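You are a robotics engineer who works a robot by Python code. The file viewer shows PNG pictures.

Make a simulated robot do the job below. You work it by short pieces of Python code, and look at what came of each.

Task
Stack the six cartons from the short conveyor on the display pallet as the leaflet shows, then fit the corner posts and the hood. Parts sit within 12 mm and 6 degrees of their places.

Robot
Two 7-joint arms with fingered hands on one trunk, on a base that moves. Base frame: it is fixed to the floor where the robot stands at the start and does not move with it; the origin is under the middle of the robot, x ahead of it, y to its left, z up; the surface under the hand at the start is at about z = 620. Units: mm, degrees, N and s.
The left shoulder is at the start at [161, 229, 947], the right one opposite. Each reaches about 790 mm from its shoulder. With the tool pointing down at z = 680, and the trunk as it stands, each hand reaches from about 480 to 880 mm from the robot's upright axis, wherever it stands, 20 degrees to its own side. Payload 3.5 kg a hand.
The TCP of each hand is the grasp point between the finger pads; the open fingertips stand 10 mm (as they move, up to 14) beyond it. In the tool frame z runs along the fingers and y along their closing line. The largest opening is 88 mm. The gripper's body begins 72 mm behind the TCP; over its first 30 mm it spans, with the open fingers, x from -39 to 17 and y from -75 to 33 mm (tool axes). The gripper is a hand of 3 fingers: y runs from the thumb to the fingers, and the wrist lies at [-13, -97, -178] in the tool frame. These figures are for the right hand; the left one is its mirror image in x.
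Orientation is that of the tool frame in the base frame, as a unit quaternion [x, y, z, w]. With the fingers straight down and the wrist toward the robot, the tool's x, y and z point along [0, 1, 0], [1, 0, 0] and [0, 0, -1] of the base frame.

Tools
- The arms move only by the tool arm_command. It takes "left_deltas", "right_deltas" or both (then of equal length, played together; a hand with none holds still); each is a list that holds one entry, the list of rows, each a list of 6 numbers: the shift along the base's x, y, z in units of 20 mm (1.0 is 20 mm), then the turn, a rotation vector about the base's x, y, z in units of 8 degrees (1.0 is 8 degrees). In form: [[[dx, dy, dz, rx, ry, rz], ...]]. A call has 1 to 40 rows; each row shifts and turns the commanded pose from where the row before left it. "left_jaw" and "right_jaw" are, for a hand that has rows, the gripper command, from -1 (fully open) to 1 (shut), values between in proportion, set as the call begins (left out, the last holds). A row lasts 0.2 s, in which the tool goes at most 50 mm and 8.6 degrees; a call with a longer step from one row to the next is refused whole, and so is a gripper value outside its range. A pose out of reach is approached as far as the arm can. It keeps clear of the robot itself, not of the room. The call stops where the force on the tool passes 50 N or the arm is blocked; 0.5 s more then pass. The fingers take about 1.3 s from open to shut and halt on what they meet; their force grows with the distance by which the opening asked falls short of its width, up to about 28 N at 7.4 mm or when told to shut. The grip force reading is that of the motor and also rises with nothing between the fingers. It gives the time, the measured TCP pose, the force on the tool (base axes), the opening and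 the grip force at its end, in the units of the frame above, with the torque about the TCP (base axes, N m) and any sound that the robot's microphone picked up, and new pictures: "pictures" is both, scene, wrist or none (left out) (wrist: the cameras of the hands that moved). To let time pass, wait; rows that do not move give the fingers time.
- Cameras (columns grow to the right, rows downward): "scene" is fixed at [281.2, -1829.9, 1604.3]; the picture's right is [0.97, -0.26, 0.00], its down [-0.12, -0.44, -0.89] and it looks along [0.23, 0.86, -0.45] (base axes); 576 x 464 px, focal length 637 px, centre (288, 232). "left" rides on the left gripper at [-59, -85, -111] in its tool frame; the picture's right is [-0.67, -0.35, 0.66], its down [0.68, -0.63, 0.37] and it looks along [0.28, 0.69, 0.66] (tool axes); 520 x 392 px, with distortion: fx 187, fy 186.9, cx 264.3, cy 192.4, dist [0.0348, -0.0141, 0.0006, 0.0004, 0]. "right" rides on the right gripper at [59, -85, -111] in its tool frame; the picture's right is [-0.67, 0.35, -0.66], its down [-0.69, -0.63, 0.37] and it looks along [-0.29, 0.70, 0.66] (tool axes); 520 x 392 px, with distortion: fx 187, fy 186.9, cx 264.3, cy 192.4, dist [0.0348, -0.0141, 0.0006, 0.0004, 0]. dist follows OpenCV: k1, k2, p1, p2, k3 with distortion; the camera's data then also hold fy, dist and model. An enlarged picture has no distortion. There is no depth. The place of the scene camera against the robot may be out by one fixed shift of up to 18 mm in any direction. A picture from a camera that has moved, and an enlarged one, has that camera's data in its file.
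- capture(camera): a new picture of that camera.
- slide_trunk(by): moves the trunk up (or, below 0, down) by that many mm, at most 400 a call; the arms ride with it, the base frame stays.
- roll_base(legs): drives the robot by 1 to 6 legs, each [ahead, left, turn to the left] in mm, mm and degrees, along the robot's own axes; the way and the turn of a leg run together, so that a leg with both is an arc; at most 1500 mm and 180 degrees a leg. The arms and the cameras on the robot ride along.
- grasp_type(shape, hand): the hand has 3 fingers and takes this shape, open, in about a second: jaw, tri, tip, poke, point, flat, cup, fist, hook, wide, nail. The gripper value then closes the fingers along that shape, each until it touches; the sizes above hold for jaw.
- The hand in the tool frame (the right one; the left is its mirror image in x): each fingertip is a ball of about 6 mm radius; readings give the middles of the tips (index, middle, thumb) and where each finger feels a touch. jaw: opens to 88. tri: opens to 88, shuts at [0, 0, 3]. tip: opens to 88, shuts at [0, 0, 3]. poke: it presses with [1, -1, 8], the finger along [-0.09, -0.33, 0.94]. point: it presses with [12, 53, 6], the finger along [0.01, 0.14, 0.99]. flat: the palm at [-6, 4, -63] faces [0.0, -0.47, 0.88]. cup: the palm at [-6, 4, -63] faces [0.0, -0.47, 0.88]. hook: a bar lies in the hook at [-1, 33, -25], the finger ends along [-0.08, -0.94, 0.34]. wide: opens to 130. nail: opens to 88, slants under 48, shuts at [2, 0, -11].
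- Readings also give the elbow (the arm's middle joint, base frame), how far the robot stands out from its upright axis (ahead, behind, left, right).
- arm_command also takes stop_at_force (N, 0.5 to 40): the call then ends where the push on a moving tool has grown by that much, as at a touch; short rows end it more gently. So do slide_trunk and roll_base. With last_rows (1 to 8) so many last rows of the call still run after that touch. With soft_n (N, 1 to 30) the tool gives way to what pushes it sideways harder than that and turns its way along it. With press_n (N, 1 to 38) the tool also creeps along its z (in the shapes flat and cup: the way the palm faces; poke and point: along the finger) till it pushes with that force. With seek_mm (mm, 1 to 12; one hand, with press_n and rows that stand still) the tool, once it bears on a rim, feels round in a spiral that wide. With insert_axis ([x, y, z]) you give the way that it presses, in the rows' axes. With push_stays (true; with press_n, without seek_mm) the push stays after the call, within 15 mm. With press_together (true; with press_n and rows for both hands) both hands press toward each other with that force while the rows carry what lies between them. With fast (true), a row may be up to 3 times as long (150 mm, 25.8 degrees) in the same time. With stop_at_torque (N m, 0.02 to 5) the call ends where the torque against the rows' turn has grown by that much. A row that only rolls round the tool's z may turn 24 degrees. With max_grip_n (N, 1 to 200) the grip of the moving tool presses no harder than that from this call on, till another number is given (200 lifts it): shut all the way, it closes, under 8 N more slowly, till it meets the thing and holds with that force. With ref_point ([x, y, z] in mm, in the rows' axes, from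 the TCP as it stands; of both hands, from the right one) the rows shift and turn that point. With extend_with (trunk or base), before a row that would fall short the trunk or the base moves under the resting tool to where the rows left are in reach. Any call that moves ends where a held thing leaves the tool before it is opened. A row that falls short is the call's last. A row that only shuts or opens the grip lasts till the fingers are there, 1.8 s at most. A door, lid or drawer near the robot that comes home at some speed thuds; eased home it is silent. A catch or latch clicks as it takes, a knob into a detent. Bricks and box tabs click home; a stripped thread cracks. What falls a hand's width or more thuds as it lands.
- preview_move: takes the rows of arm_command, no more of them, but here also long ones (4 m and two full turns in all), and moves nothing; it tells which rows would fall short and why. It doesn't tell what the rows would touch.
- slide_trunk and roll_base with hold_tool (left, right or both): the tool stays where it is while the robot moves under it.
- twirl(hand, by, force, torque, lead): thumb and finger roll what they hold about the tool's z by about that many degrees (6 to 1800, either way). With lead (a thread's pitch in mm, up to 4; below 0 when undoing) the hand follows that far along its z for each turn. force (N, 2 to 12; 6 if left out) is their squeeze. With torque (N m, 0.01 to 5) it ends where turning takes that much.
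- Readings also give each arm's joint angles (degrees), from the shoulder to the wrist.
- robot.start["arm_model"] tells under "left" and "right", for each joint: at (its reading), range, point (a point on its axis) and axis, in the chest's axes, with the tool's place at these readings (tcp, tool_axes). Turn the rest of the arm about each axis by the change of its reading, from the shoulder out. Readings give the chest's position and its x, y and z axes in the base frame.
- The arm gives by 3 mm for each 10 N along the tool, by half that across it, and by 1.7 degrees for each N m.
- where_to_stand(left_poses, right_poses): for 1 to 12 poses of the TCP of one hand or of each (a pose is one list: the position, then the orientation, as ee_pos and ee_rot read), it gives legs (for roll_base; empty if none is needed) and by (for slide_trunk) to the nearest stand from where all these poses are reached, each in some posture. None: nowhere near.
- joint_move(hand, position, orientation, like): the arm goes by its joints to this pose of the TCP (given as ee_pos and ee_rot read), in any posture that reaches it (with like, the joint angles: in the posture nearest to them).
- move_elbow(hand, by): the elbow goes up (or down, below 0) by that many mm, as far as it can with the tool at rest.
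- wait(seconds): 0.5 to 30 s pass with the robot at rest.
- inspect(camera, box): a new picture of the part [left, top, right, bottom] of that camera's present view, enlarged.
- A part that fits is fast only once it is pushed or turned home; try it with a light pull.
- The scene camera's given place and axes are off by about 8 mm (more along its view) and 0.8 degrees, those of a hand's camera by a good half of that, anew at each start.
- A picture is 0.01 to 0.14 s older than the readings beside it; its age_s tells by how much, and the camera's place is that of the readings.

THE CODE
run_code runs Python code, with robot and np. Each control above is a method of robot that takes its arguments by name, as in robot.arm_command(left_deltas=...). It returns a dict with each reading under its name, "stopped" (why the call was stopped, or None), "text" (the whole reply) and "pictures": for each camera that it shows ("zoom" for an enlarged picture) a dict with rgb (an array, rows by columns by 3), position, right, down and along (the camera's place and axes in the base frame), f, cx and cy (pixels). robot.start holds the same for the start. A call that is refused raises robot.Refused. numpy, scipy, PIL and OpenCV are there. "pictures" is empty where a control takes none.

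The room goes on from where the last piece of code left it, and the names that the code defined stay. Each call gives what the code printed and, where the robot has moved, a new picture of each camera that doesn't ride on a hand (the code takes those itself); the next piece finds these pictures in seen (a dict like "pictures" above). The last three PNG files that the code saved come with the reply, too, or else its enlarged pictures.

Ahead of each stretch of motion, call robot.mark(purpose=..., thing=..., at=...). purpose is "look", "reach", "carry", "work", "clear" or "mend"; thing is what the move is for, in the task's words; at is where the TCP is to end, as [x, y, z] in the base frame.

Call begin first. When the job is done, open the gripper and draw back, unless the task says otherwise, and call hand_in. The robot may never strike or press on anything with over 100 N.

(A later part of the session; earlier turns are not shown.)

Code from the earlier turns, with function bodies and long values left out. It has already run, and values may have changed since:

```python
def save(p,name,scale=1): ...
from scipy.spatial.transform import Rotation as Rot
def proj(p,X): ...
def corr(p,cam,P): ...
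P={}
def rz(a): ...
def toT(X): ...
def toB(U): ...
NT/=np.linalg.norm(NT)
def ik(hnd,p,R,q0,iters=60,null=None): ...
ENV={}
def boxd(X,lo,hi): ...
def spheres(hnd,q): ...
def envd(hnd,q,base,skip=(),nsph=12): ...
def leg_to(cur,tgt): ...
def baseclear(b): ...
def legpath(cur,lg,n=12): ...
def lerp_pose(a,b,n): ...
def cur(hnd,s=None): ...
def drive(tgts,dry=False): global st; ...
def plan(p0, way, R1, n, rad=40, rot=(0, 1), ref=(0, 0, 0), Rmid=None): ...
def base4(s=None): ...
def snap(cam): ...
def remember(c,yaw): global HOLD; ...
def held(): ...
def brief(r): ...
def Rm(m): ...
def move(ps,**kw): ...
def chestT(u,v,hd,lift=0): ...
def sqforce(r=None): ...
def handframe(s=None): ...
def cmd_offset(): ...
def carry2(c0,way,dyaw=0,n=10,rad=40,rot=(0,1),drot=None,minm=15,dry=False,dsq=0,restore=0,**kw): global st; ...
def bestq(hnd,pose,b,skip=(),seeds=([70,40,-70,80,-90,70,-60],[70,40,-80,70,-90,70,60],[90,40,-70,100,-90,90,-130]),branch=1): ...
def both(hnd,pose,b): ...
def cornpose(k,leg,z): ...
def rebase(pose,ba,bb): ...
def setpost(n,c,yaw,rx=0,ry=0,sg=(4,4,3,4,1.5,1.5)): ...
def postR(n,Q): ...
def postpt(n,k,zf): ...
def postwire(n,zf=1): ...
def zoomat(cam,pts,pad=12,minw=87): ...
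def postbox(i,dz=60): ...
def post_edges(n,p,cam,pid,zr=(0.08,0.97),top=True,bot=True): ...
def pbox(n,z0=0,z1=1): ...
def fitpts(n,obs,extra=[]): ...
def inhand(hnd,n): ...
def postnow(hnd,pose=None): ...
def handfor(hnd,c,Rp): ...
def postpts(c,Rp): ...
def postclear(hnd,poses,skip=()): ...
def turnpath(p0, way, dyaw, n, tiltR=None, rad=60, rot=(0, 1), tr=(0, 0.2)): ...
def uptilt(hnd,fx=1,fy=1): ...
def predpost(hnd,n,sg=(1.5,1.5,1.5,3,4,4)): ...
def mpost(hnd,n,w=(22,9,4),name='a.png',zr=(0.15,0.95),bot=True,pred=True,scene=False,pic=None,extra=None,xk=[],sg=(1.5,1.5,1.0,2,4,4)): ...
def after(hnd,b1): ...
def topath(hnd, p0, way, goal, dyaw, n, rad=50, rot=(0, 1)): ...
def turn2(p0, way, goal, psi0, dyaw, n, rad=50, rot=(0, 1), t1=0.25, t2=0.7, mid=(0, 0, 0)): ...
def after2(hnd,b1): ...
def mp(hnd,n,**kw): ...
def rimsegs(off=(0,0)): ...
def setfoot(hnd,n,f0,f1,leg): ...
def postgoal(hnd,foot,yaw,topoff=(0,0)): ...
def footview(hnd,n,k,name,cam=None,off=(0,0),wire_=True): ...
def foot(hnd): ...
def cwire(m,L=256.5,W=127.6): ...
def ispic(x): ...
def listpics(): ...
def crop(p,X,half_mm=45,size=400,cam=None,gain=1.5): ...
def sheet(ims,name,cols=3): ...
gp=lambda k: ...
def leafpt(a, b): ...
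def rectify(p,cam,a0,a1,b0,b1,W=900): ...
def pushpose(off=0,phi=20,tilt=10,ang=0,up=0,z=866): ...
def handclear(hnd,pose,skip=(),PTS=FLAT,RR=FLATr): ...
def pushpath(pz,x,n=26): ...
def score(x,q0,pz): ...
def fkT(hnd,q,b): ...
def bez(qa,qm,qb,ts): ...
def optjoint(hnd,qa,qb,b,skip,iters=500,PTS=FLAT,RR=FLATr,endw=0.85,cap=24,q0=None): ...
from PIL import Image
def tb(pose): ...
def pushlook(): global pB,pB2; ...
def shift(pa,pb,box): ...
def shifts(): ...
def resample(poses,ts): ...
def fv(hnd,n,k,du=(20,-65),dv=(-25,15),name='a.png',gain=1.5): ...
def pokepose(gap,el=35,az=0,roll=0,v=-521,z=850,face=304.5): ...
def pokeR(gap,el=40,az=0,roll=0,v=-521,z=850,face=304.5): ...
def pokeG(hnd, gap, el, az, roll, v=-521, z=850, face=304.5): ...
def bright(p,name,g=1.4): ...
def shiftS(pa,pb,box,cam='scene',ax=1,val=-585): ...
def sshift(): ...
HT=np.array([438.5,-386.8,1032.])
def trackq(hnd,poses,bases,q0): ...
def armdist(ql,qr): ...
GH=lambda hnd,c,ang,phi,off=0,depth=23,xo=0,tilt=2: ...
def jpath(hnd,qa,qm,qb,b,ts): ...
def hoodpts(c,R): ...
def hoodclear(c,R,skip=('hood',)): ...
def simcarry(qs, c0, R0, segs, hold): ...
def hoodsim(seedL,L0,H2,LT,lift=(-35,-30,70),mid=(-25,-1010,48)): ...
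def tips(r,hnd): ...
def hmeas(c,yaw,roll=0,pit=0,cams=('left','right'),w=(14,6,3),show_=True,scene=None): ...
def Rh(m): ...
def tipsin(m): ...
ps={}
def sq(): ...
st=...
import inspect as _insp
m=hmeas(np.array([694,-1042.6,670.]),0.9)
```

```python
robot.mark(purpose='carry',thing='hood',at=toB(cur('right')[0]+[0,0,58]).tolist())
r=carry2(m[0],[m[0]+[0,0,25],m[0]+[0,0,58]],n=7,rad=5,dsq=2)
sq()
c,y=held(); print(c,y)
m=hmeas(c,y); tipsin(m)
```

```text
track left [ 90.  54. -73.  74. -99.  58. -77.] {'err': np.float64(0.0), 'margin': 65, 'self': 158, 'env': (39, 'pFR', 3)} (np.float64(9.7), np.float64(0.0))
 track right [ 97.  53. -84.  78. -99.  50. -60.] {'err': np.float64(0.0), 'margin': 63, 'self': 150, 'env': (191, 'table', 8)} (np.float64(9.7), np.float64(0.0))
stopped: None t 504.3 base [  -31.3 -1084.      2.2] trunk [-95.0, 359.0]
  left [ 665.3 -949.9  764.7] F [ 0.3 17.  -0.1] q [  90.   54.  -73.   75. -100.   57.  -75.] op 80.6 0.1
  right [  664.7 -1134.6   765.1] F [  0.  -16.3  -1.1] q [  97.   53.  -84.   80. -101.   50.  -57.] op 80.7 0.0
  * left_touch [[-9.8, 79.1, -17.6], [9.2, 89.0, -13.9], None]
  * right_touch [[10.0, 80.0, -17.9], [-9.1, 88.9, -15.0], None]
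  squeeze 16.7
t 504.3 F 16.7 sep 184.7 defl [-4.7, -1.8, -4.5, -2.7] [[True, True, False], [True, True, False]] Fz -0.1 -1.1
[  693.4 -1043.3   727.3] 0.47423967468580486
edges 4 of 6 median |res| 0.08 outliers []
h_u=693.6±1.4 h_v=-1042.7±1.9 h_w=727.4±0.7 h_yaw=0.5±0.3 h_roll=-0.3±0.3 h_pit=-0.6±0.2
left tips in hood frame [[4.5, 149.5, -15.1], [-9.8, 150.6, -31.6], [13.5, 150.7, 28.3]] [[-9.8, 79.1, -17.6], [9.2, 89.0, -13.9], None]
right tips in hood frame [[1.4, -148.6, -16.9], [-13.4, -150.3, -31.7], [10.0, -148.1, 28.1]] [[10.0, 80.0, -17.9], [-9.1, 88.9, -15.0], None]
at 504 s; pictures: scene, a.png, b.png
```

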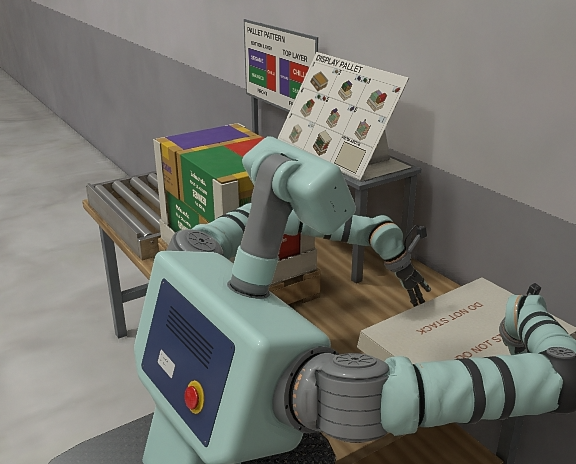

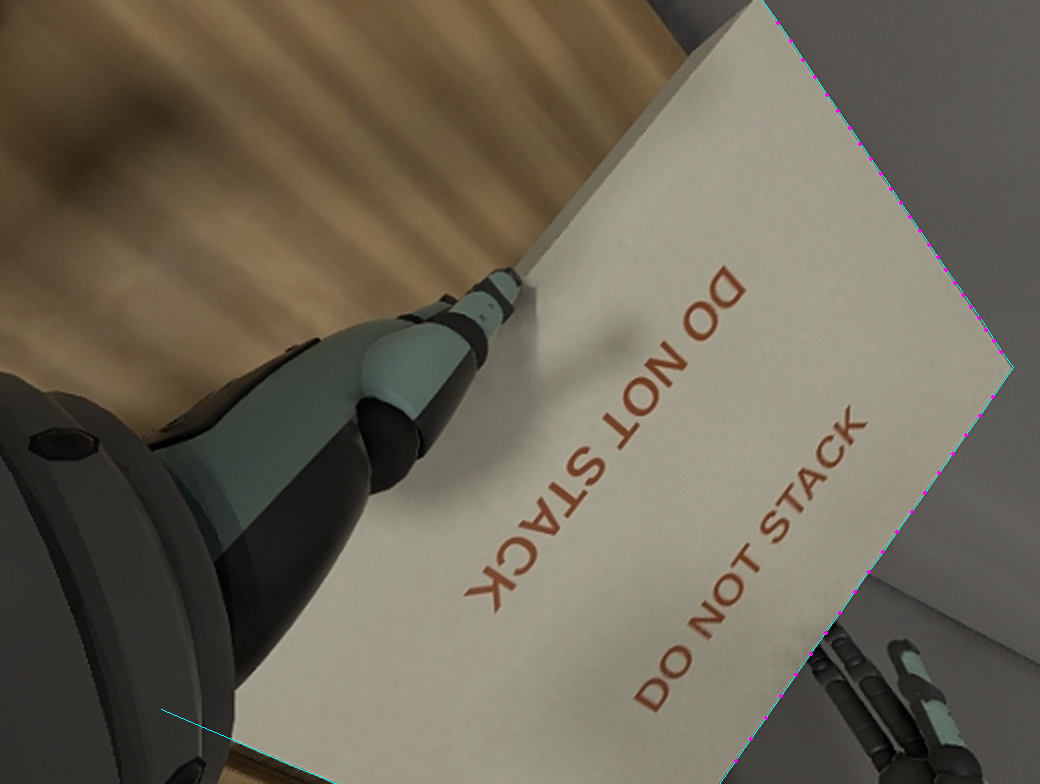

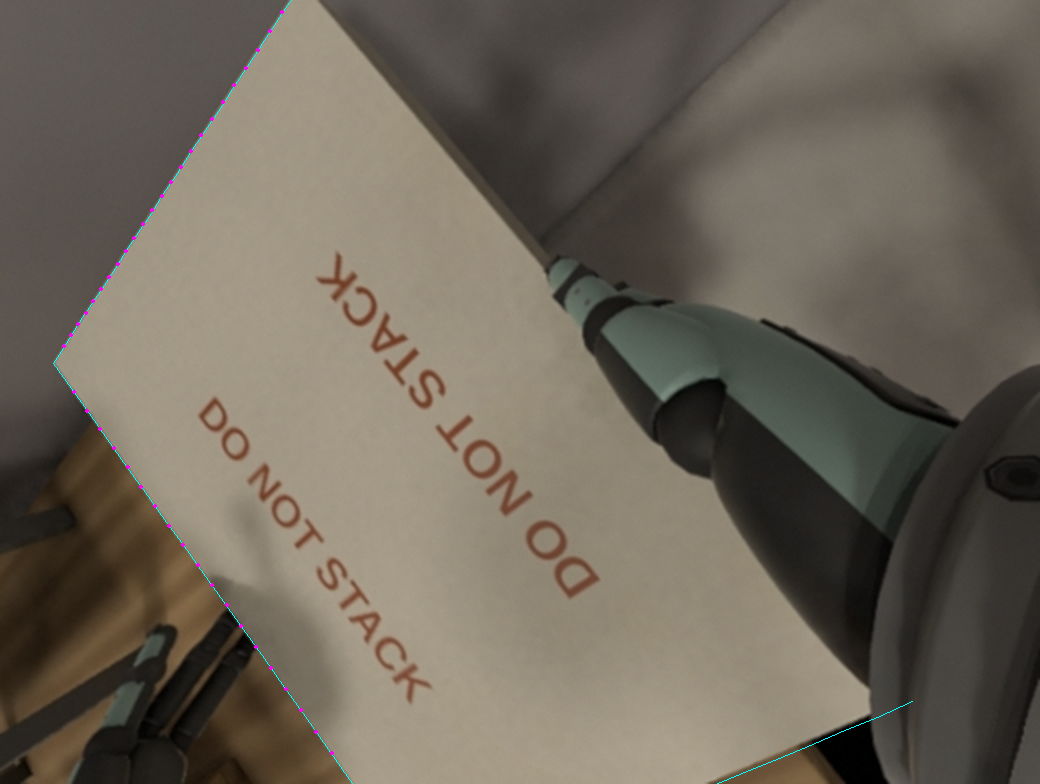

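```python
remember(m[0],m[1])
Rm_=Rh(m); hold={h:(Rm_.T@(cur(h)[0]-m[0]),Rm_.T@cur(h)[1]) for h in ('left','right')}
def simall(LT=190,H2=(-15,-690,62),mid=(-75,-990,48),h=85):
    bL=base4(); L0=bL[3]; c1=m[0]; R0=Rh(m)
    q0={h_:np.array(st[h_+'_joint angles']) for h_ in ('left','right')}
    Ls=np.linspace(L0,LT,7)[1:]; seg2=('trunk',[(c1+[0,0,L-L0],R0) for L in Ls],[(*bL[:3],L) for L in Ls]); c2_=seg2[1][-1][0]
    bT=(*bL[:3],LT); end=rebase((HT+[0,0,h],rz(90)),H2,bT); print('end',end[0])
    seg3=('turn',plan((c2_,R0),[[c2_[0]-60,c2_[1]-120,1080],end[0]],end[1],16,rad=100,rot=(0.2,1)),[bT]*16)
    bp=list(legpath(bL[:3],leg_to(bL[:3],mid))[::2])+list(legpath(mid,leg_to(mid,H2))[::2]); seg4=('drive',[rebase(end,bT,b_) for b_ in bp],[(*b_,LT) for b_ in bp])
    print('base',np.min([baseclear(b_) for b_ in bp],0))
    seg5=('down',lerp_pose((HT+[0,0,h],rz(90)),(HT,rz(90)),3),[(*H2,LT)]*3)
    simcarry(dict(q0),c1,R0,[seg2,seg3,seg4,seg5],hold)
simall()
print(cmd_offset())
```

```text
hold (array([ -0.5, -14.5, -58.5]), np.float64(-89.38213591270075))
end [  458.6 -1323.9  1117. ]
base [43 69]
trunk [83, 38, -74, 47, -91, 61, -95] 0.2 45 143 (53, 'pFR') [86, 38, -83, 55, -89, 52, -78] 0.2 53 141 (258, 'table') (75, 'wall')
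turn [131, 20, -76, 95, -119, 93, 12] 0.3 39 62 (120, 'pFR') [102, 91, -82, 76, -79, 108, -147] 0.3 25 143 (294, 'wall') (83, 'wall')
drive [131, 20, -76, 95, -119, 93, 12] 0.0 39 62 (196, 'pFR') [100, 91, -79, 76, -80, 109, -147] 0.0 25 185 (178, 'leaf5') (38, 'pBR')
down [124, 17, -82, 100, -127, 88, 22] 0.2 37 64 (118, 'T_seaweed') [89, 92, -81, 82, -72, 93, -145] 0.1 26 188 (116, 'T_chilli') (-45, 'T_chilli')
{'left': array([ -1. , -10.9,   0.2]), 'right': array([ 1. , 10.6,  0.5])}
at 504 s; pictures: scene
```

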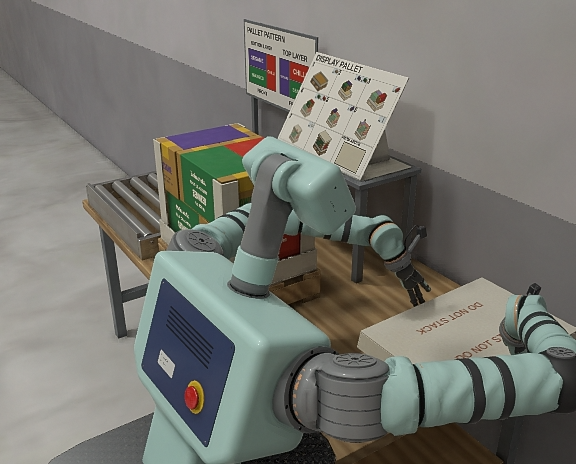

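```python
robot.mark(purpose='carry',thing='hood',at=toB(cur('right')[0]+[0,0,135]).tolist())
r=robot.slide_trunk(by=135); st=r; brief(r); sq(); print(cmd_offset())
c,y=held(); print(c,y)
m=hmeas(c,y); tipsin(m)
```

```text
stopped: None t 506.5 base [  -31.3 -1084.      2.2] trunk [-230.0, 224.0]
  left [ 666.2 -949.9  899.9] F [ 0.2 16.4 -0.4] q [ 82.  36. -74.  44. -89.  60. -97.] op 80.6 0.1
  right [  665.3 -1136.3   900.5] F [ -0.  -15.9  -0.5] q [ 84.  36. -80.  53. -92.  54. -79.] op 80.7 0.0
  * left_touch [[-8.6, 79.1, -16.7], [8.9, 87.4, -14.1], None]
  * right_touch [[10.3, 78.9, -16.7], [-9.5, 89.2, -14.9], None]
t 506.5 F 16.2 sep 186.4 defl [-3.5, -0.3, -4.5, -1.9] [[True, True, False], [True, True, False]] Fz -0.4 -0.5
{'left': array([ -2.4, -11.1,   0.5]), 'right': array([ 0.4, 12.5, -0. ])}
[  694.3 -1043.6   862.9] 0.3713065775599347
edges 5 of 6 median |res| 0.11 outliers []
h_u=695.2±1.2 h_v=-1042.5±1.7 h_w=861.5±0.6 h_yaw=0.6±0.3 h_roll=-0.0±0.3 h_pit=-0.1±0.2
left tips in hood frame [[4.7, 148.2, -15.2], [-9.7, 148.9, -30.8], [13.0, 150.5, 29.1]] [[-8.6, 79.1, -16.7], [8.9, 87.4, -14.1], None]
right tips in hood frame [[0.2, -150.8, -14.5], [-13.5, -151.8, -30.5], [8.4, -150.0, 30.5]] [[10.3, 78.9, -16.7], [-9.5, 89.2, -14.9], None]
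at 507 s; pictures: scene, a.png, b.png
```

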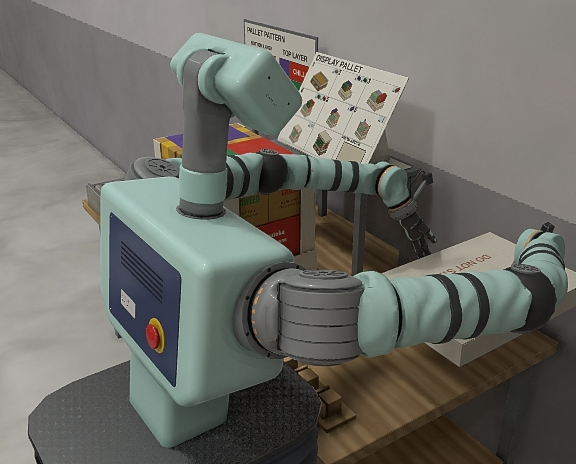

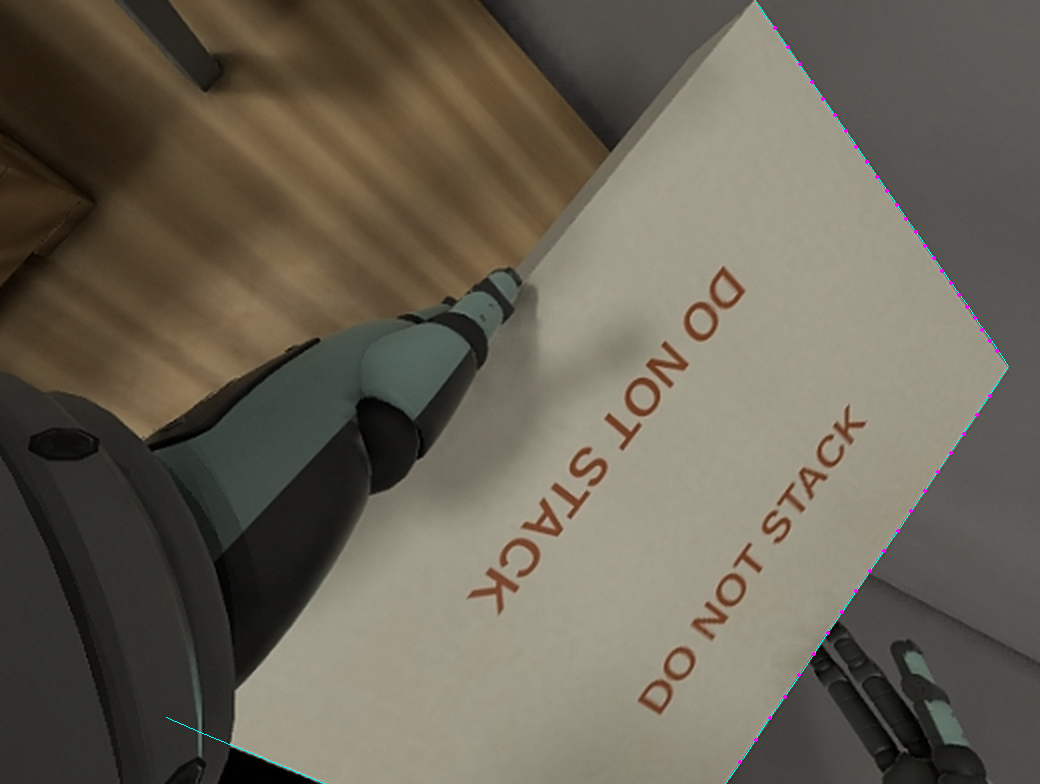

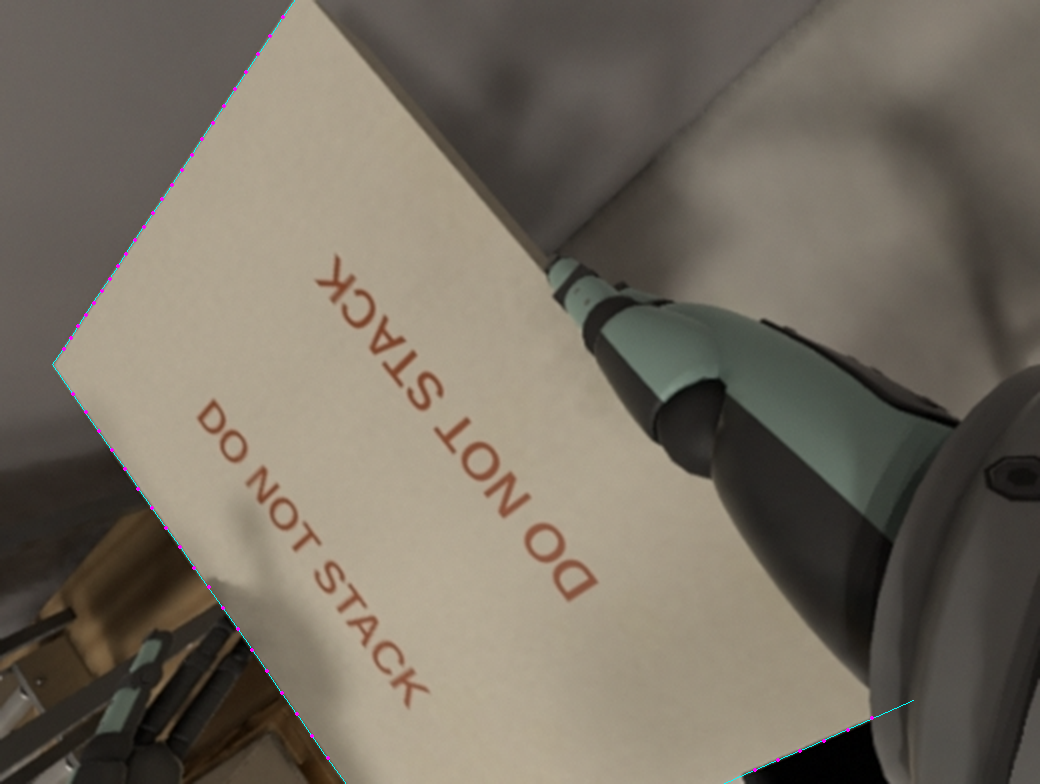

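```python
src=_insp.getsource(carry2).replace('0.40*f','KOFF*f').replace('def carry2','def carry3')
KOFF=0.55
exec(src)
remember(m[0],m[1])
Rm_=Rh(m); hold={h:(Rm_.T@(cur(h)[0]-m[0]),Rm_.T@cur(h)[1]) for h in ('left','right')}
H2=(-15,-690,62); MID=(-75,-990,48)
bT=base4(); print(bT)
end=rebase((HT+[0,0,85],rz(90)),H2,bT); c2_=m[0]
def simturn(way,rot=(0.2,1)):
    q0={h_:np.array(st[h_+'_joint angles']) for h_ in ('left','right')}
    seg3=('turn',plan((c2_,Rm_),way,end[1],16,rad=100,rot=rot),[bT]*16)
    bp=list(legpath(bT[:3],leg_to(bT[:3],MID))[::2])+list(legpath(MID,leg_to(MID,H2))[::2]); seg4=('drive',[rebase(end,bT,b_) for b_ in bp],[(*b_,bT[3]) for b_ in bp])
    seg5=('down',lerp_pose((HT+[0,0,85],rz(90)),(HT,rz(90)),3),[(*H2,bT[3])]*3)
    simcarry(dict(q0),c2_,Rm_,[seg3,seg4,seg5],hold)
simturn([[c2_[0]-60,c2_[1]-120,1080],end[0]])
simturn([end[0]],(0,1))
simturn([[c2_[0]-90,c2_[1]-110,1020],end[0]],(0.1,1))
dy=90-H2[2]+bT[2]-m[1]; print(dy)
carry3(m[0],[[c2_[0]-90,c2_[1]-110,1020],end[0]],dyaw=dy,n=32,rad=100,rot=(0.1,1),dry=True)
```

```text
hold (array([  0.7, -15.4, -59.9]), np.float64(-89.18739115857247))
(np.float64(-31.33411371866025), np.float64(-1084.0067635017163), 2.150000000000002, 190.0)
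turn [132, 20, -77, 95, -118, 92, 12] 0.3 38 62 (122, 'pFR') [99, 92, -78, 76, -80, 108, -147] 0.3 25 143 (294, 'wall') (81, 'wall')
drive [132, 20, -77, 95, -118, 92, 12] 0.0 38 62 (196, 'pFR') [97, 91, -74, 76, -81, 109, -146] 0.0 25 186 (179, 'leaf5') (38, 'pBR')
down [124, 17, -83, 100, -127, 87, 22] 0.2 37 63 (118, 'T_seaweed') [86, 93, -75, 82, -74, 93, -144] 0.1 27 190 (118, 'T_chilli') (-45, 'T_chilli')
turn [129, 20, -75, 95, -122, 96, 10] 0.3 38 63 (112, 'pFR') [97, 91, -75, 76, -81, 109, -146] 0.2 26 144 (295, 'wall') (85, 'wall')
drive [129, 20, -74, 95, -122, 96, 10] 0.0 41 63 (196, 'pFR') [93, 91, -70, 76, -83, 111, -146] 0.0 26 187 (179, 'leaf5') (38, 'pBR')
down [122, 16, -80, 100, -130, 91, 20] 0.2 34 65 (118, 'T_seaweed') [82, 92, -70, 82, -76, 95, -144] 0.1 27 191 (118, 'T_chilli') (-45, 'T_chilli')
turn [130, 20, -76, 95, -120, 94, 11] 0.3 40 63 (118, 'pFR') [98, 92, -76, 76, -81, 109, -147] 0.2 25 144 (296, 'wall') (87, 'wall')
drive [130, 20, -76, 95, -120, 94, 11] 0.0 40 63 (196, 'pFR') [95, 91, -72, 76, -82, 110, -146] 0.0 25 187 (179, 'leaf5') (38, 'pBR')
down [123, 17, -81, 100, -129, 89, 21] 0.2 35 64 (118, 'T_seaweed') [84, 92, -73, 82, -75, 94, -144] 0.1 27 190 (118, 'T_chilli') (-45, 'T_chilli')
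29.583948668311795
 track left [ 130.   20.  -75.   95. -121.   94.   11.] {'err': np.float64(0.1), 'margin': 40, 'self': 63, 'env': (118, 'pFR', 3)} (np.float64(18.3), np.float64(1.2))
 track right [  98.   92.  -76.   76.  -81.  109. -147.] {'err': np.float64(0.1), 'margin': 25, 'self': 142, 'env': (293, 'wall', 9)} (np.float64(16.3), np.float64(1.2))
every row is in reach
left fingertips at the last pose, as now bent (base frame): [[764.0, -1008.0, 1103.0], [754.0, -1018.0, 1087.0], [767.0, -999.0, 1147.0]]
right fingertips at the last pose, as now bent (base frame): [[972.0, -1188.0, 1104.0], [963.0, -1200.0, 1088.0], [979.0, -1184.0, 1148.0]]
at 507 s; pictures: scene
```

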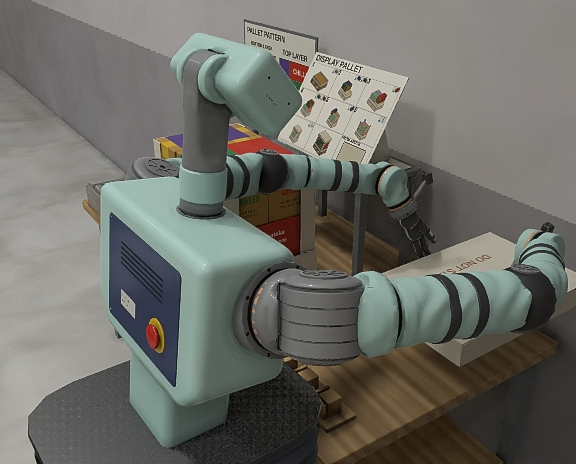

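```python
way=[[c2_[0]-90,c2_[1]-110,1020],end[0]]
path=plan((c2_,Rm_),way,end[1],16,rad=100,rot=(0.1,1))
for hnd in ('left','right'):
    q=np.array(st[hnd+'_joint angles'],float); out=[]
    cC,Rc=chestT(*bT)
    for c,Q in path:
        pose=(c+Q@hold[hnd][0],Q@hold[hnd][1])
        q,e=ik(hnd,Rc.T@(pose[0]-cC),Rc.T@pose[1],q,iters=30)
        S,r_=spheres(hnd,q); W=cC+S@Rc.T; L_=(W-c)@Q
        d=boxd(L_,np.array([-214,-149,-50]),np.array([214,149,0]))-r_
        out.append((int(d[:10].min()),int(d[:10].argmin())))
    print(hnd,out,W.round(0)[[0,3,6,9]].tolist())
print(cC)
```

```text
left [(108, 8), (108, 8), (108, 8), (108, 8), (108, 8), (108, 8), (108, 8), (108, 8), (108, 8), (108, 8), (108, 8), (108, 8), (108, 8), (108, 8), (108, 8), (108, 8)] [[126.0, -871.0, 1224.0], [291.0, -911.0, 1324.0], [273.0, -1140.0, 1311.0], [363.0, -1200.0, 1306.0]]
right [(109, 8), (109, 8), (109, 8), (109, 8), (109, 8), (109, 8), (109, 8), (109, 8), (109, 8), (109, 8), (109, 8), (109, 8), (109, 8), (109, 8), (106, 0), (96, 0)] [[104.0, -1404.0, 1191.0], [189.0, -1572.0, 1248.0], [413.0, -1557.0, 1297.0], [516.0, -1471.0, 1307.0]]
[   -8.7 -1083.2  1147.9]
at 507 s; pictures: none, as the robot has not moved
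```

```python
robot.mark(purpose='carry',thing='hood',at=toB(end[0]+end[1]@hold['right'][0]).tolist())
r=carry3(m[0],way,dyaw=dy,n=32,rad=100,rot=(0.1,1))
sq(); print(cmd_offset())
c,y=held(); print(c,y)
m=hmeas(c,y); tipsin(m)
```

```text
track left [ 130.   20.  -75.   95. -121.   94.   11.] {'err': np.float64(0.1), 'margin': 40, 'self': 63, 'env': (118, 'pFR', 3)} (np.float64(18.3), np.float64(1.2))
 track right [  98.   92.  -76.   76.  -81.  109. -147.] {'err': np.float64(0.1), 'margin': 25, 'self': 142, 'env': (293, 'wall', 9)} (np.float64(16.3), np.float64(1.2))
stopped: None t 513.8 base [  -31.3 -1084.      2.2] trunk [-230.0, 224.0]
  left [  386.1 -1260.1  1156.1] F [-9.1 16.2 -1. ] q [ 129.   20.  -76.   95. -120.   94.   11.] op 80.6 0.1
  right [  477.8 -1420.6  1158.2] F [  9.1 -15.8  -0.5] q [  94.   91.  -73.   77.  -82.  108. -145.] op 80.7 0.0
  * left_touch [[-8.4, 78.5, -17.1], [9.2, 89.2, -13.9], None]
  * right_touch [[9.1, 79.3, -16.7], [-9.3, 87.5, -13.7], None]
  squeeze 18.4
t 513.8 F 18.4 sep 184.9 defl [-4.8, -1.8, -4.5, -0.8] [[True, True, False], [True, True, False]] Fz -1.0 -0.5
{'left': array([ 5.2, -8. ,  0.3]), 'right': array([-4.4, 11.6, -2.5])}
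[  457.2 -1325.1  1118.9] 30.442407346068393
edges 4 of 6 median |res| 0.3 outliers []
h_u=457.9±1.8 h_v=-1327.7±2.3 h_w=1118.8±0.9 h_yaw=30.4±0.3 h_roll=-0.7±0.4 h_pit=0.2±0.2
left tips in hood frame [[3.5, 151.8, -14.8], [-8.8, 153.0, -30.4], [13.3, 152.0, 30.1]] [[-8.4, 78.5, -17.1], [9.2, 89.2, -13.9], None]
right tips in hood frame [[1.5, -147.9, -15.1], [-13.0, -147.8, -30.8], [9.3, -147.2, 30.1]] [[9.1, 79.3, -16.7], [-9.3, 87.5, -13.7], None]
at 514 s; pictures: scene, a.png, b.png
```

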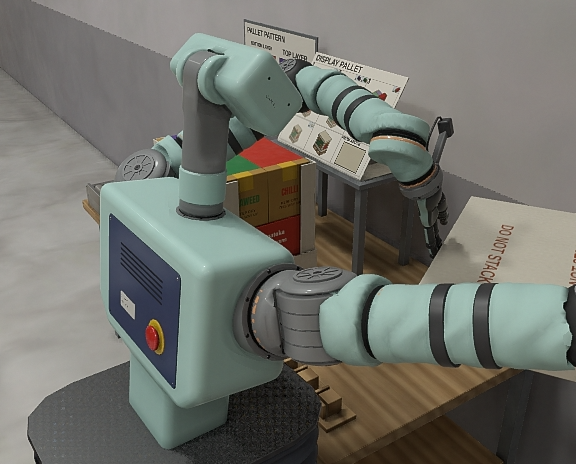

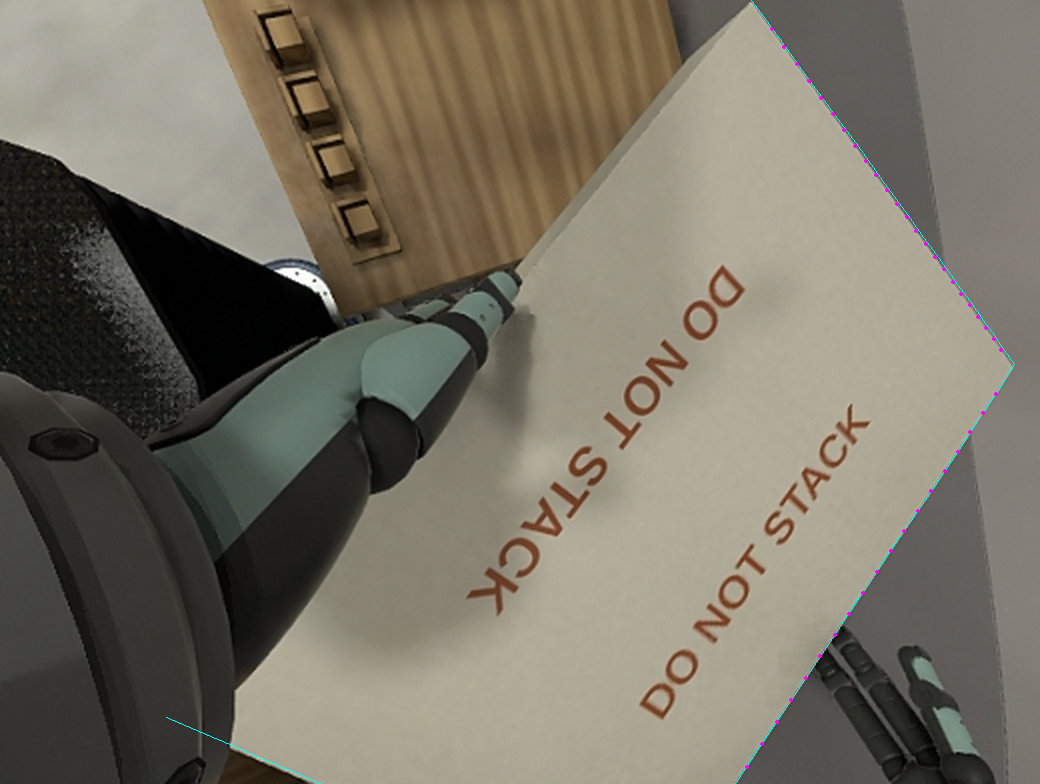

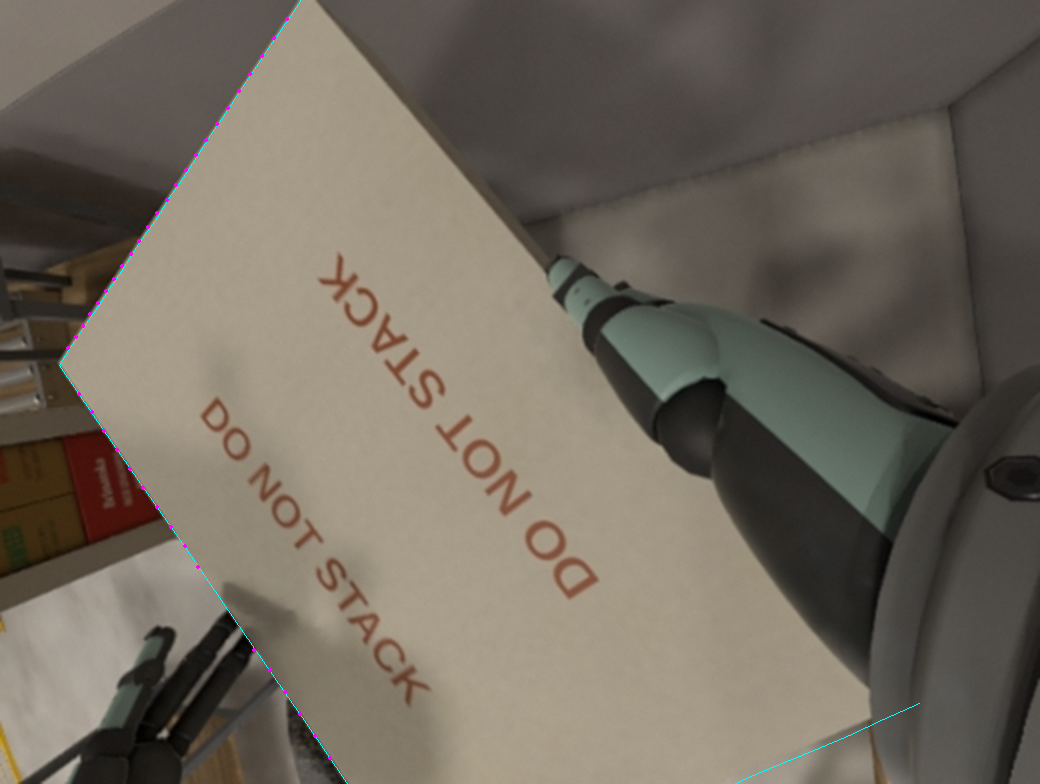

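```python
remember(m[0],m[1])
Rm_=Rh(m); hold={h:(Rm_.T@(cur(h)[0]-m[0]),Rm_.T@cur(h)[1]) for h in ('left','right')}
bT=base4()
fin=rebase((m[0],Rm_),bT,H2); print(fin[0],m[1]+H2[2]-bT[2])
bp=list(legpath(bT[:3],leg_to(bT[:3],MID)))+list(legpath(MID,leg_to(MID,H2)))
for b_ in bp[::3]:
    c,Q=rebase((m[0],Rm_),bT,b_)
    print(np.round(b_),c.round(0),baseclear(b_),hoodclear(c,Q),[envd(h,np.array(st[h+'_joint angles']),(*b_,190),(),12)[:2] for h in ('left','right')])
drive([MID,H2],dry=True)
```

```text
hold (array([ -1.9, -14.8, -60.1]), np.float64(-89.2698328171075))
[ 441.5 -389.4 1118.8] 90.20996568753336
[  -32. -1075.     6.] [  472. -1286.  1119.] (73, 97) (251, 'wall') [(318, 'pFR'), (422, 'wall')]
[  -37. -1049.    17.] [  499. -1155.  1119.] (58, 88) (229, 'wall') [(294, 'pFR'), (368, 'wall')]
[  -48. -1025.    29.] [  499. -1022.  1119.] (43, 92) (179, 'pBR') [(285, 'pFR'), (328, 'wall')]
[  -63. -1003.    40.] [ 472. -892. 1119.] (74, 105) (66, 'T_seaweed') [(287, 'pFR'), (319, 'wall')]
[ -67. -966.   49.] [ 445. -774. 1119.] (132, 112) (39, 'T_seaweed') [(211, 'pFR'), (275, 'pBR')]
[ -47. -892.   53.] [ 452. -669. 1119.] (172, 93) (37, 'pFR') [(148, 'pFR'), (185, 'pBR')]
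[ -31. -817.   56.] [ 454. -564. 1119.] (203, 79) (38, 'pFR') [(125, 'pFR'), (131, 'pBR')]
[ -20. -741.   60.] [ 448. -459. 1119.] (230, 71) (39, 'T_seaweed') [(129, 'T_seaweed'), (132, 'T_chilli')]
legs [[0.29780636380222086, 106.47100229471556, 45.849999999999994], [280.85837208875677, 123.23014025926784, 14.0]] clear [42. 68.]
at 514 s; pictures: none, as the robot has not moved
```

```python
robot.mark(purpose='carry',thing='hood',at=toB(fin[0]+fin[1]@hold['right'][0]).tolist())
r=drive([MID,H2])
sq(); print(cmd_offset())
c,y=held(); print(c,y)
m=hmeas(c,y); tipsin(m)
```

```text
legs [[0.29780636380222086, 106.47100229471556, 45.849999999999994], [280.85837208875677, 123.23014025926784, 14.0]] clear [42. 68.]
stopped: None t 534.0 base [ -12.7 -696.7   60.9] trunk [-230.0, 225.0]
  left [ 356.3 -425.  1155.7] F [-19.2   0.3  -1.2] q [ 129.   20.  -76.   95. -120.   94.   11.] op 80.6 0.1
  right [ 538.7 -431.3 1158.2] F [18.7 -0.   0.1] q [  94.   91.  -73.   77.  -82.  108. -145.] op 80.7 0.2
  * left_touch [[-10.1, 78.7, -15.9], [8.9, 88.1, -14.8], None]
  * right_touch [None, [-8.5, 87.8, -14.2], None]
t 534.0 F 18.9 sep 182.6 defl [-4.1, -0.5, -6.0, -0.8] [[True, True, False], [False, True, False]] Fz -1.2 0.1
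{'left': array([ 7.5, -2. , -0.6]), 'right': array([-12.4,   0.2,  -2.1])}
[ 450.3 -399.5 1118.7] 88.79956455978885
edges 3 of 6 median |res| 0.11 outliers []
h_u=450.4±6.3 h_v=-401.6±6.2 h_w=1117.5±3.1 h_yaw=89.8±1.4 h_roll=0.2±1.1 h_pit=-0.2±0.9
left tips in hood frame [[9.2, 150.0, -16.1], [-5.4, 150.7, -31.4], [18.1, 151.4, 28.7]] [[-10.1, 78.7, -15.9], [8.9, 88.1, -14.8], None]
right tips in hood frame [[1.3, -148.3, -10.8], [-13.9, -146.7, -27.2], [9.0, -145.5, 33.4]] [None, [-8.5, 87.8, -14.2], None]
at 534 s; pictures: scene, a.png, b.png
```

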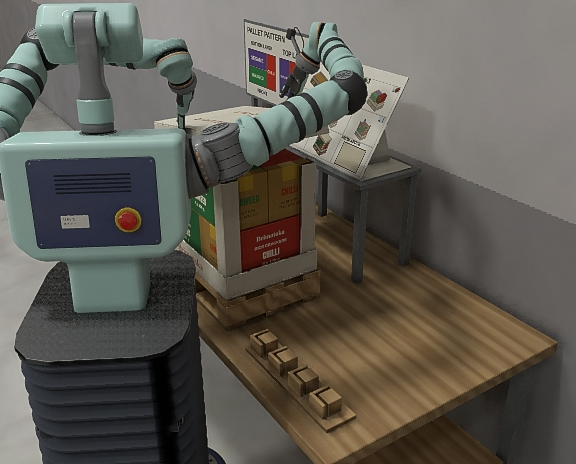

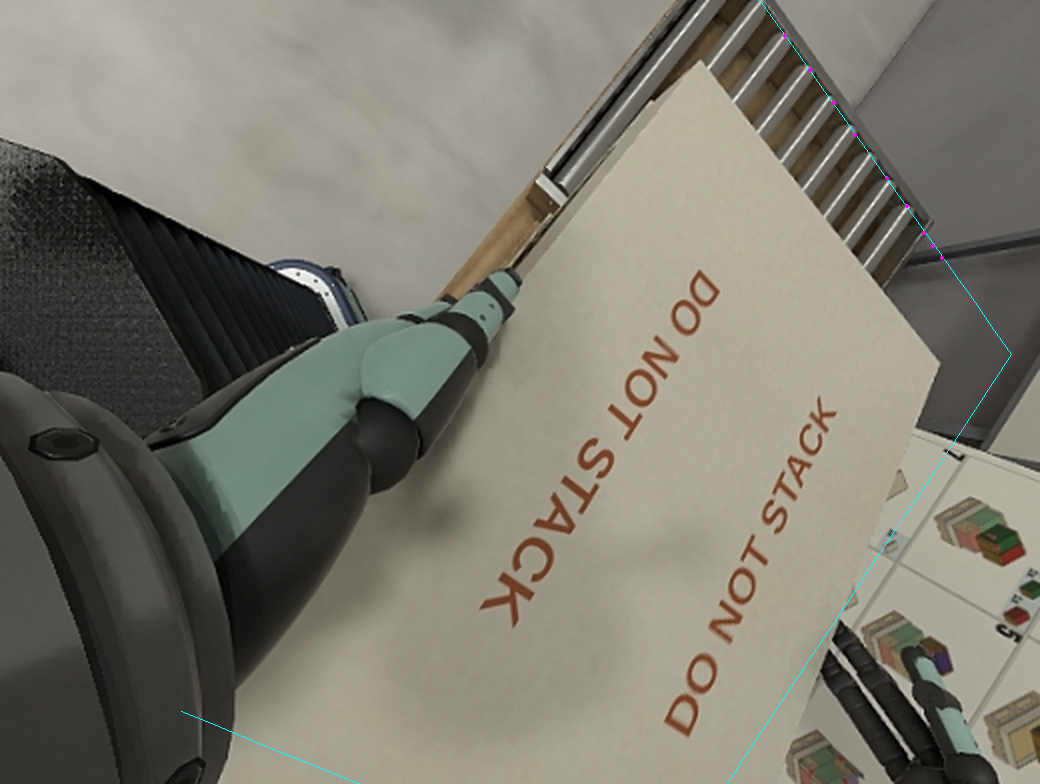

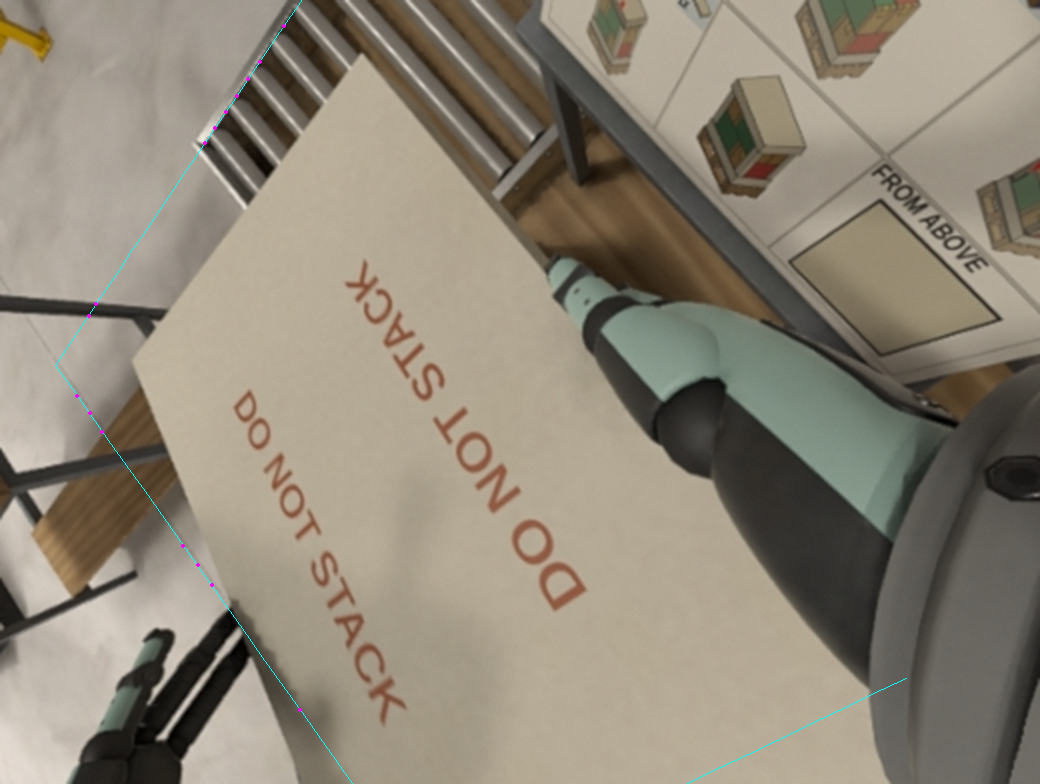

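```python
pl=snap('left'); pr_=snap('right')
pcl=corr(pl,'left',P); pcr=corr(pr_,'right',P)
from scipy.optimize import least_squares
def hc_(x):
    R=rz(x[3])@Rot.from_rotvec(np.radians([x[4],x[5],0])).as_matrix()
    return [x[:3]+R@np.array([208.5,s*143,0]) for s in (1,-1)]
obsL=np.array([[700,60],[940,364]])/2; obsR=np.array([[132,362],[361,52]])/2
def res(x):
    X=toB(np.array(hc_(x))); return np.r_[(proj(pcl,X)-obsL).ravel(),(proj(pcr,X)-obsR).ravel(),(x[:3]-[450,-400,1118])/8]
s=least_squares(res,[450,-400,1118,89,0,12]); print(s.x,s.fun.round(1))
m=hmeas(s.x[:3],s.x[3],s.x[4],s.x[5]); tipsin(m)
for sx in (1,-1):
    for sy in (1,-1): print(sx,sy,(m[0]+Rh(m)@[sx*213.5,sy*148,-50]).round(1))
z=zoomat('scene',[[300,-590,1150],[580,-590,950],[300,-180,1100],[580,-180,1100]],pad=20); save(z,'z.png',2)
```

```text
[ 449.6 -402.2 1118.4   88.8   -0.7   10.5] [-0.2 -0.7  0.8 -0.7  0.4  0.3  1.2  0.  -0.1 -0.3  0.1]
edges 4 of 6 median |res| 0.11 outliers []
h_u=449.1±1.8 h_v=-401.7±1.6 h_w=1117.5±0.9 h_yaw=88.7±0.3 h_roll=-0.7±0.4 h_pit=10.3±0.2
left tips in hood frame [[9.1, 149.1, -12.3], [-2.4, 149.8, -29.9], [9.6, 150.0, 33.4]] [[-10.1, 78.7, -15.9], [8.9, 88.1, -14.8], None]
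right tips in hood frame [[6.4, -149.3, -12.1], [-5.6, -147.7, -31.0], [5.9, -147.1, 32.8]] [None, [-8.5, 87.8, -14.2], None]
1 1 [ 306.5 -197.5 1028.4]
1 -1 [ 602.4 -203.9 1031.8]
-1 1 [ 296.6 -617.5 1104.8]
-1 -1 [ 592.5 -623.9 1108.1]
at 534 s; pictures: a.png, b.png, z.png
```

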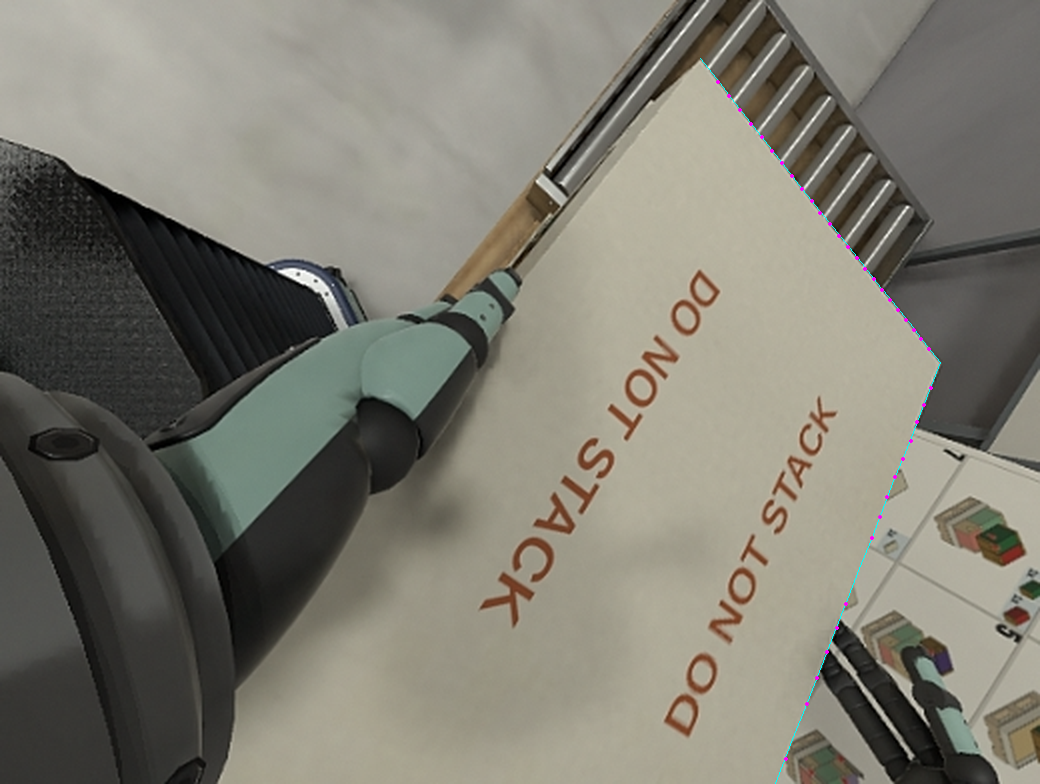

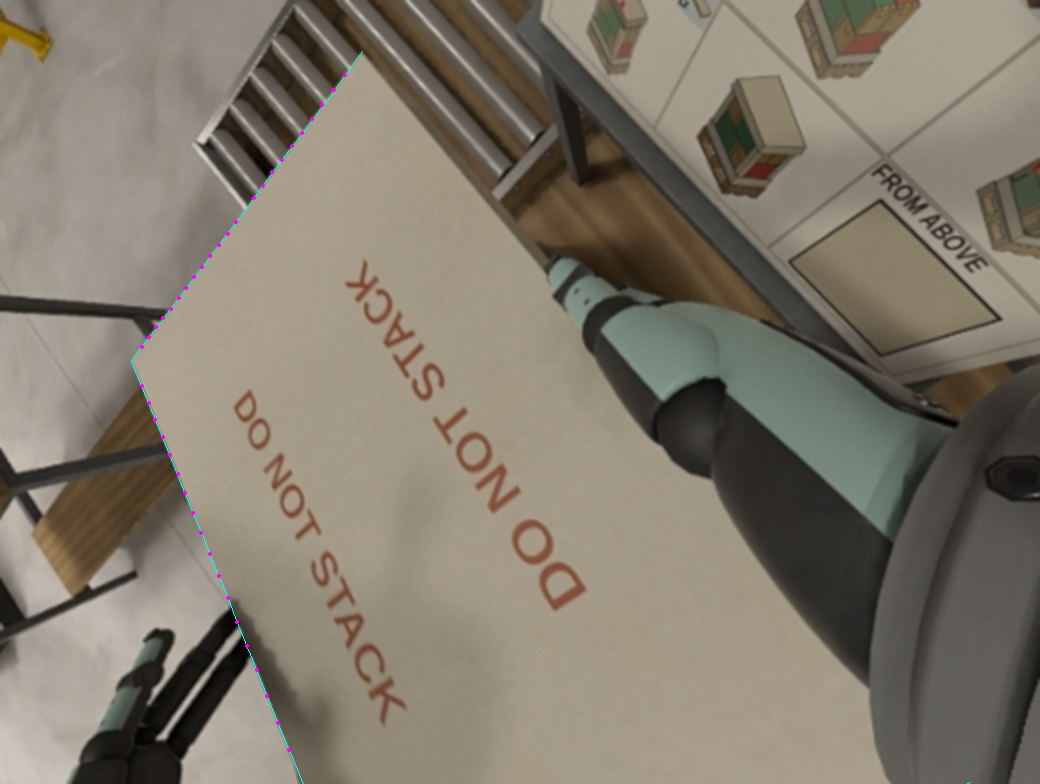

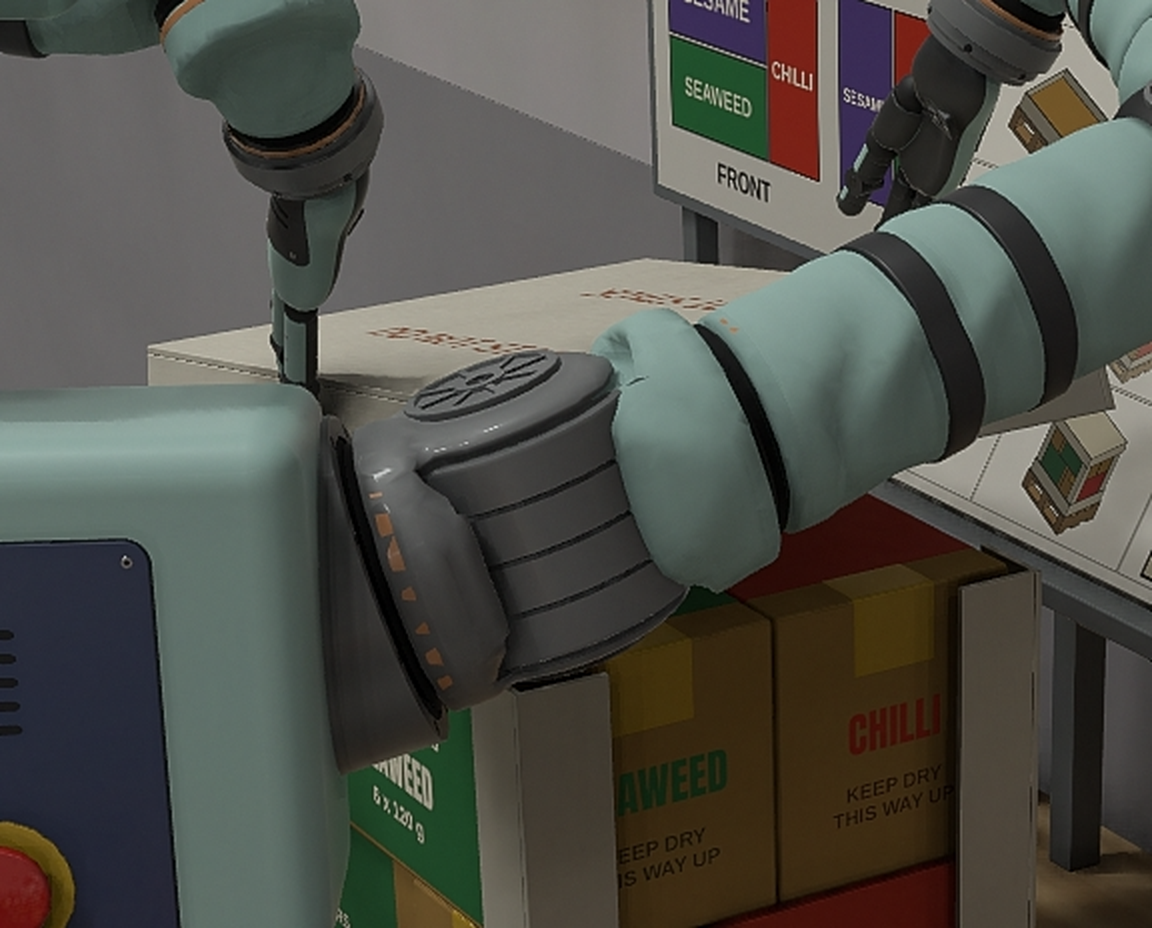

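```python
def overlay(p,cam,segs,name,sc=2,gain=1.0):
    pc=corr(p,cam,P); im=Image.fromarray(np.clip(p['rgb']*gain,0,255).astype(np.uint8)).resize((p['rgb'].shape[1]*sc,p['rgb'].shape[0]*sc),Image.LANCZOS)
    from PIL import ImageDraw
    d=ImageDraw.Draw(im)
    for a,b,col in segs:
        X=np.linspace(a,b,12); uv=(proj(pc,toB(X))+0.5)*sc
        for x,y in uv: d.ellipse([x-1.2,y-1.2,x+1.2,y+1.2],fill=col)
    im.save(name); return pc
def postsegs(z0=780,z1=1028.5):
    S=[]
    for u,su in ((300.5,1),(576.5,-1)):
        for v,sv in ((-183.3,-1),(-590.3,1)):
            S+=[([u,v,z0],[u,v,z1],'red'),([u,v,z1],[u+su*45,v,z1],'red'),([u,v,z1],[u,v+sv*45,z1],'red'),([u,v+sv*45,z0],[u,v+sv*45,z1],'red'),([u+su*45,v,z0],[u+su*45,v,z1],'red')]
    return S
def hoodsegs(m):
    R=Rh(m); cs=[(1,1),(1,-1),(-1,-1),(-1,1)]; S=[]
    T_=[m[0]+R@[a*208.5,b*143,0] for a,b in cs]; B_=[m[0]+R@[a*213.5,b*148,-50] for a,b in cs]
    for i in range(4): S+=[(T_[i],T_[(i+1)%4],'cyan'),(B_[i],B_[(i+1)%4],'blue')]
    return S
zl=zoomat('left',[[300,-183,1028],[300,-300,900],[310,-190,1080],[300,-183,780]],pad=10)
overlay(zl,'left',postsegs()+hoodsegs(m),'a.png'); save(zl,'b.png',2)
zs=zoomat('scene',[[300,-590,1130],[600,-620,1130],[300,-590,730],[580,-590,730]],pad=10)
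overlay(zs,'scene',postsegs()+hoodsegs(m),'c.png',gain=1.4)
print(pcl['position'],toT(pcl['position']),toT(pcr['position']))
```

```text
[ 419.2 -306.  1291.9] [ 295.6 -426.5 1291.9] [ 594.7 -432.7 1294.5]
at 534 s; pictures: a.png, b.png, c.png
```

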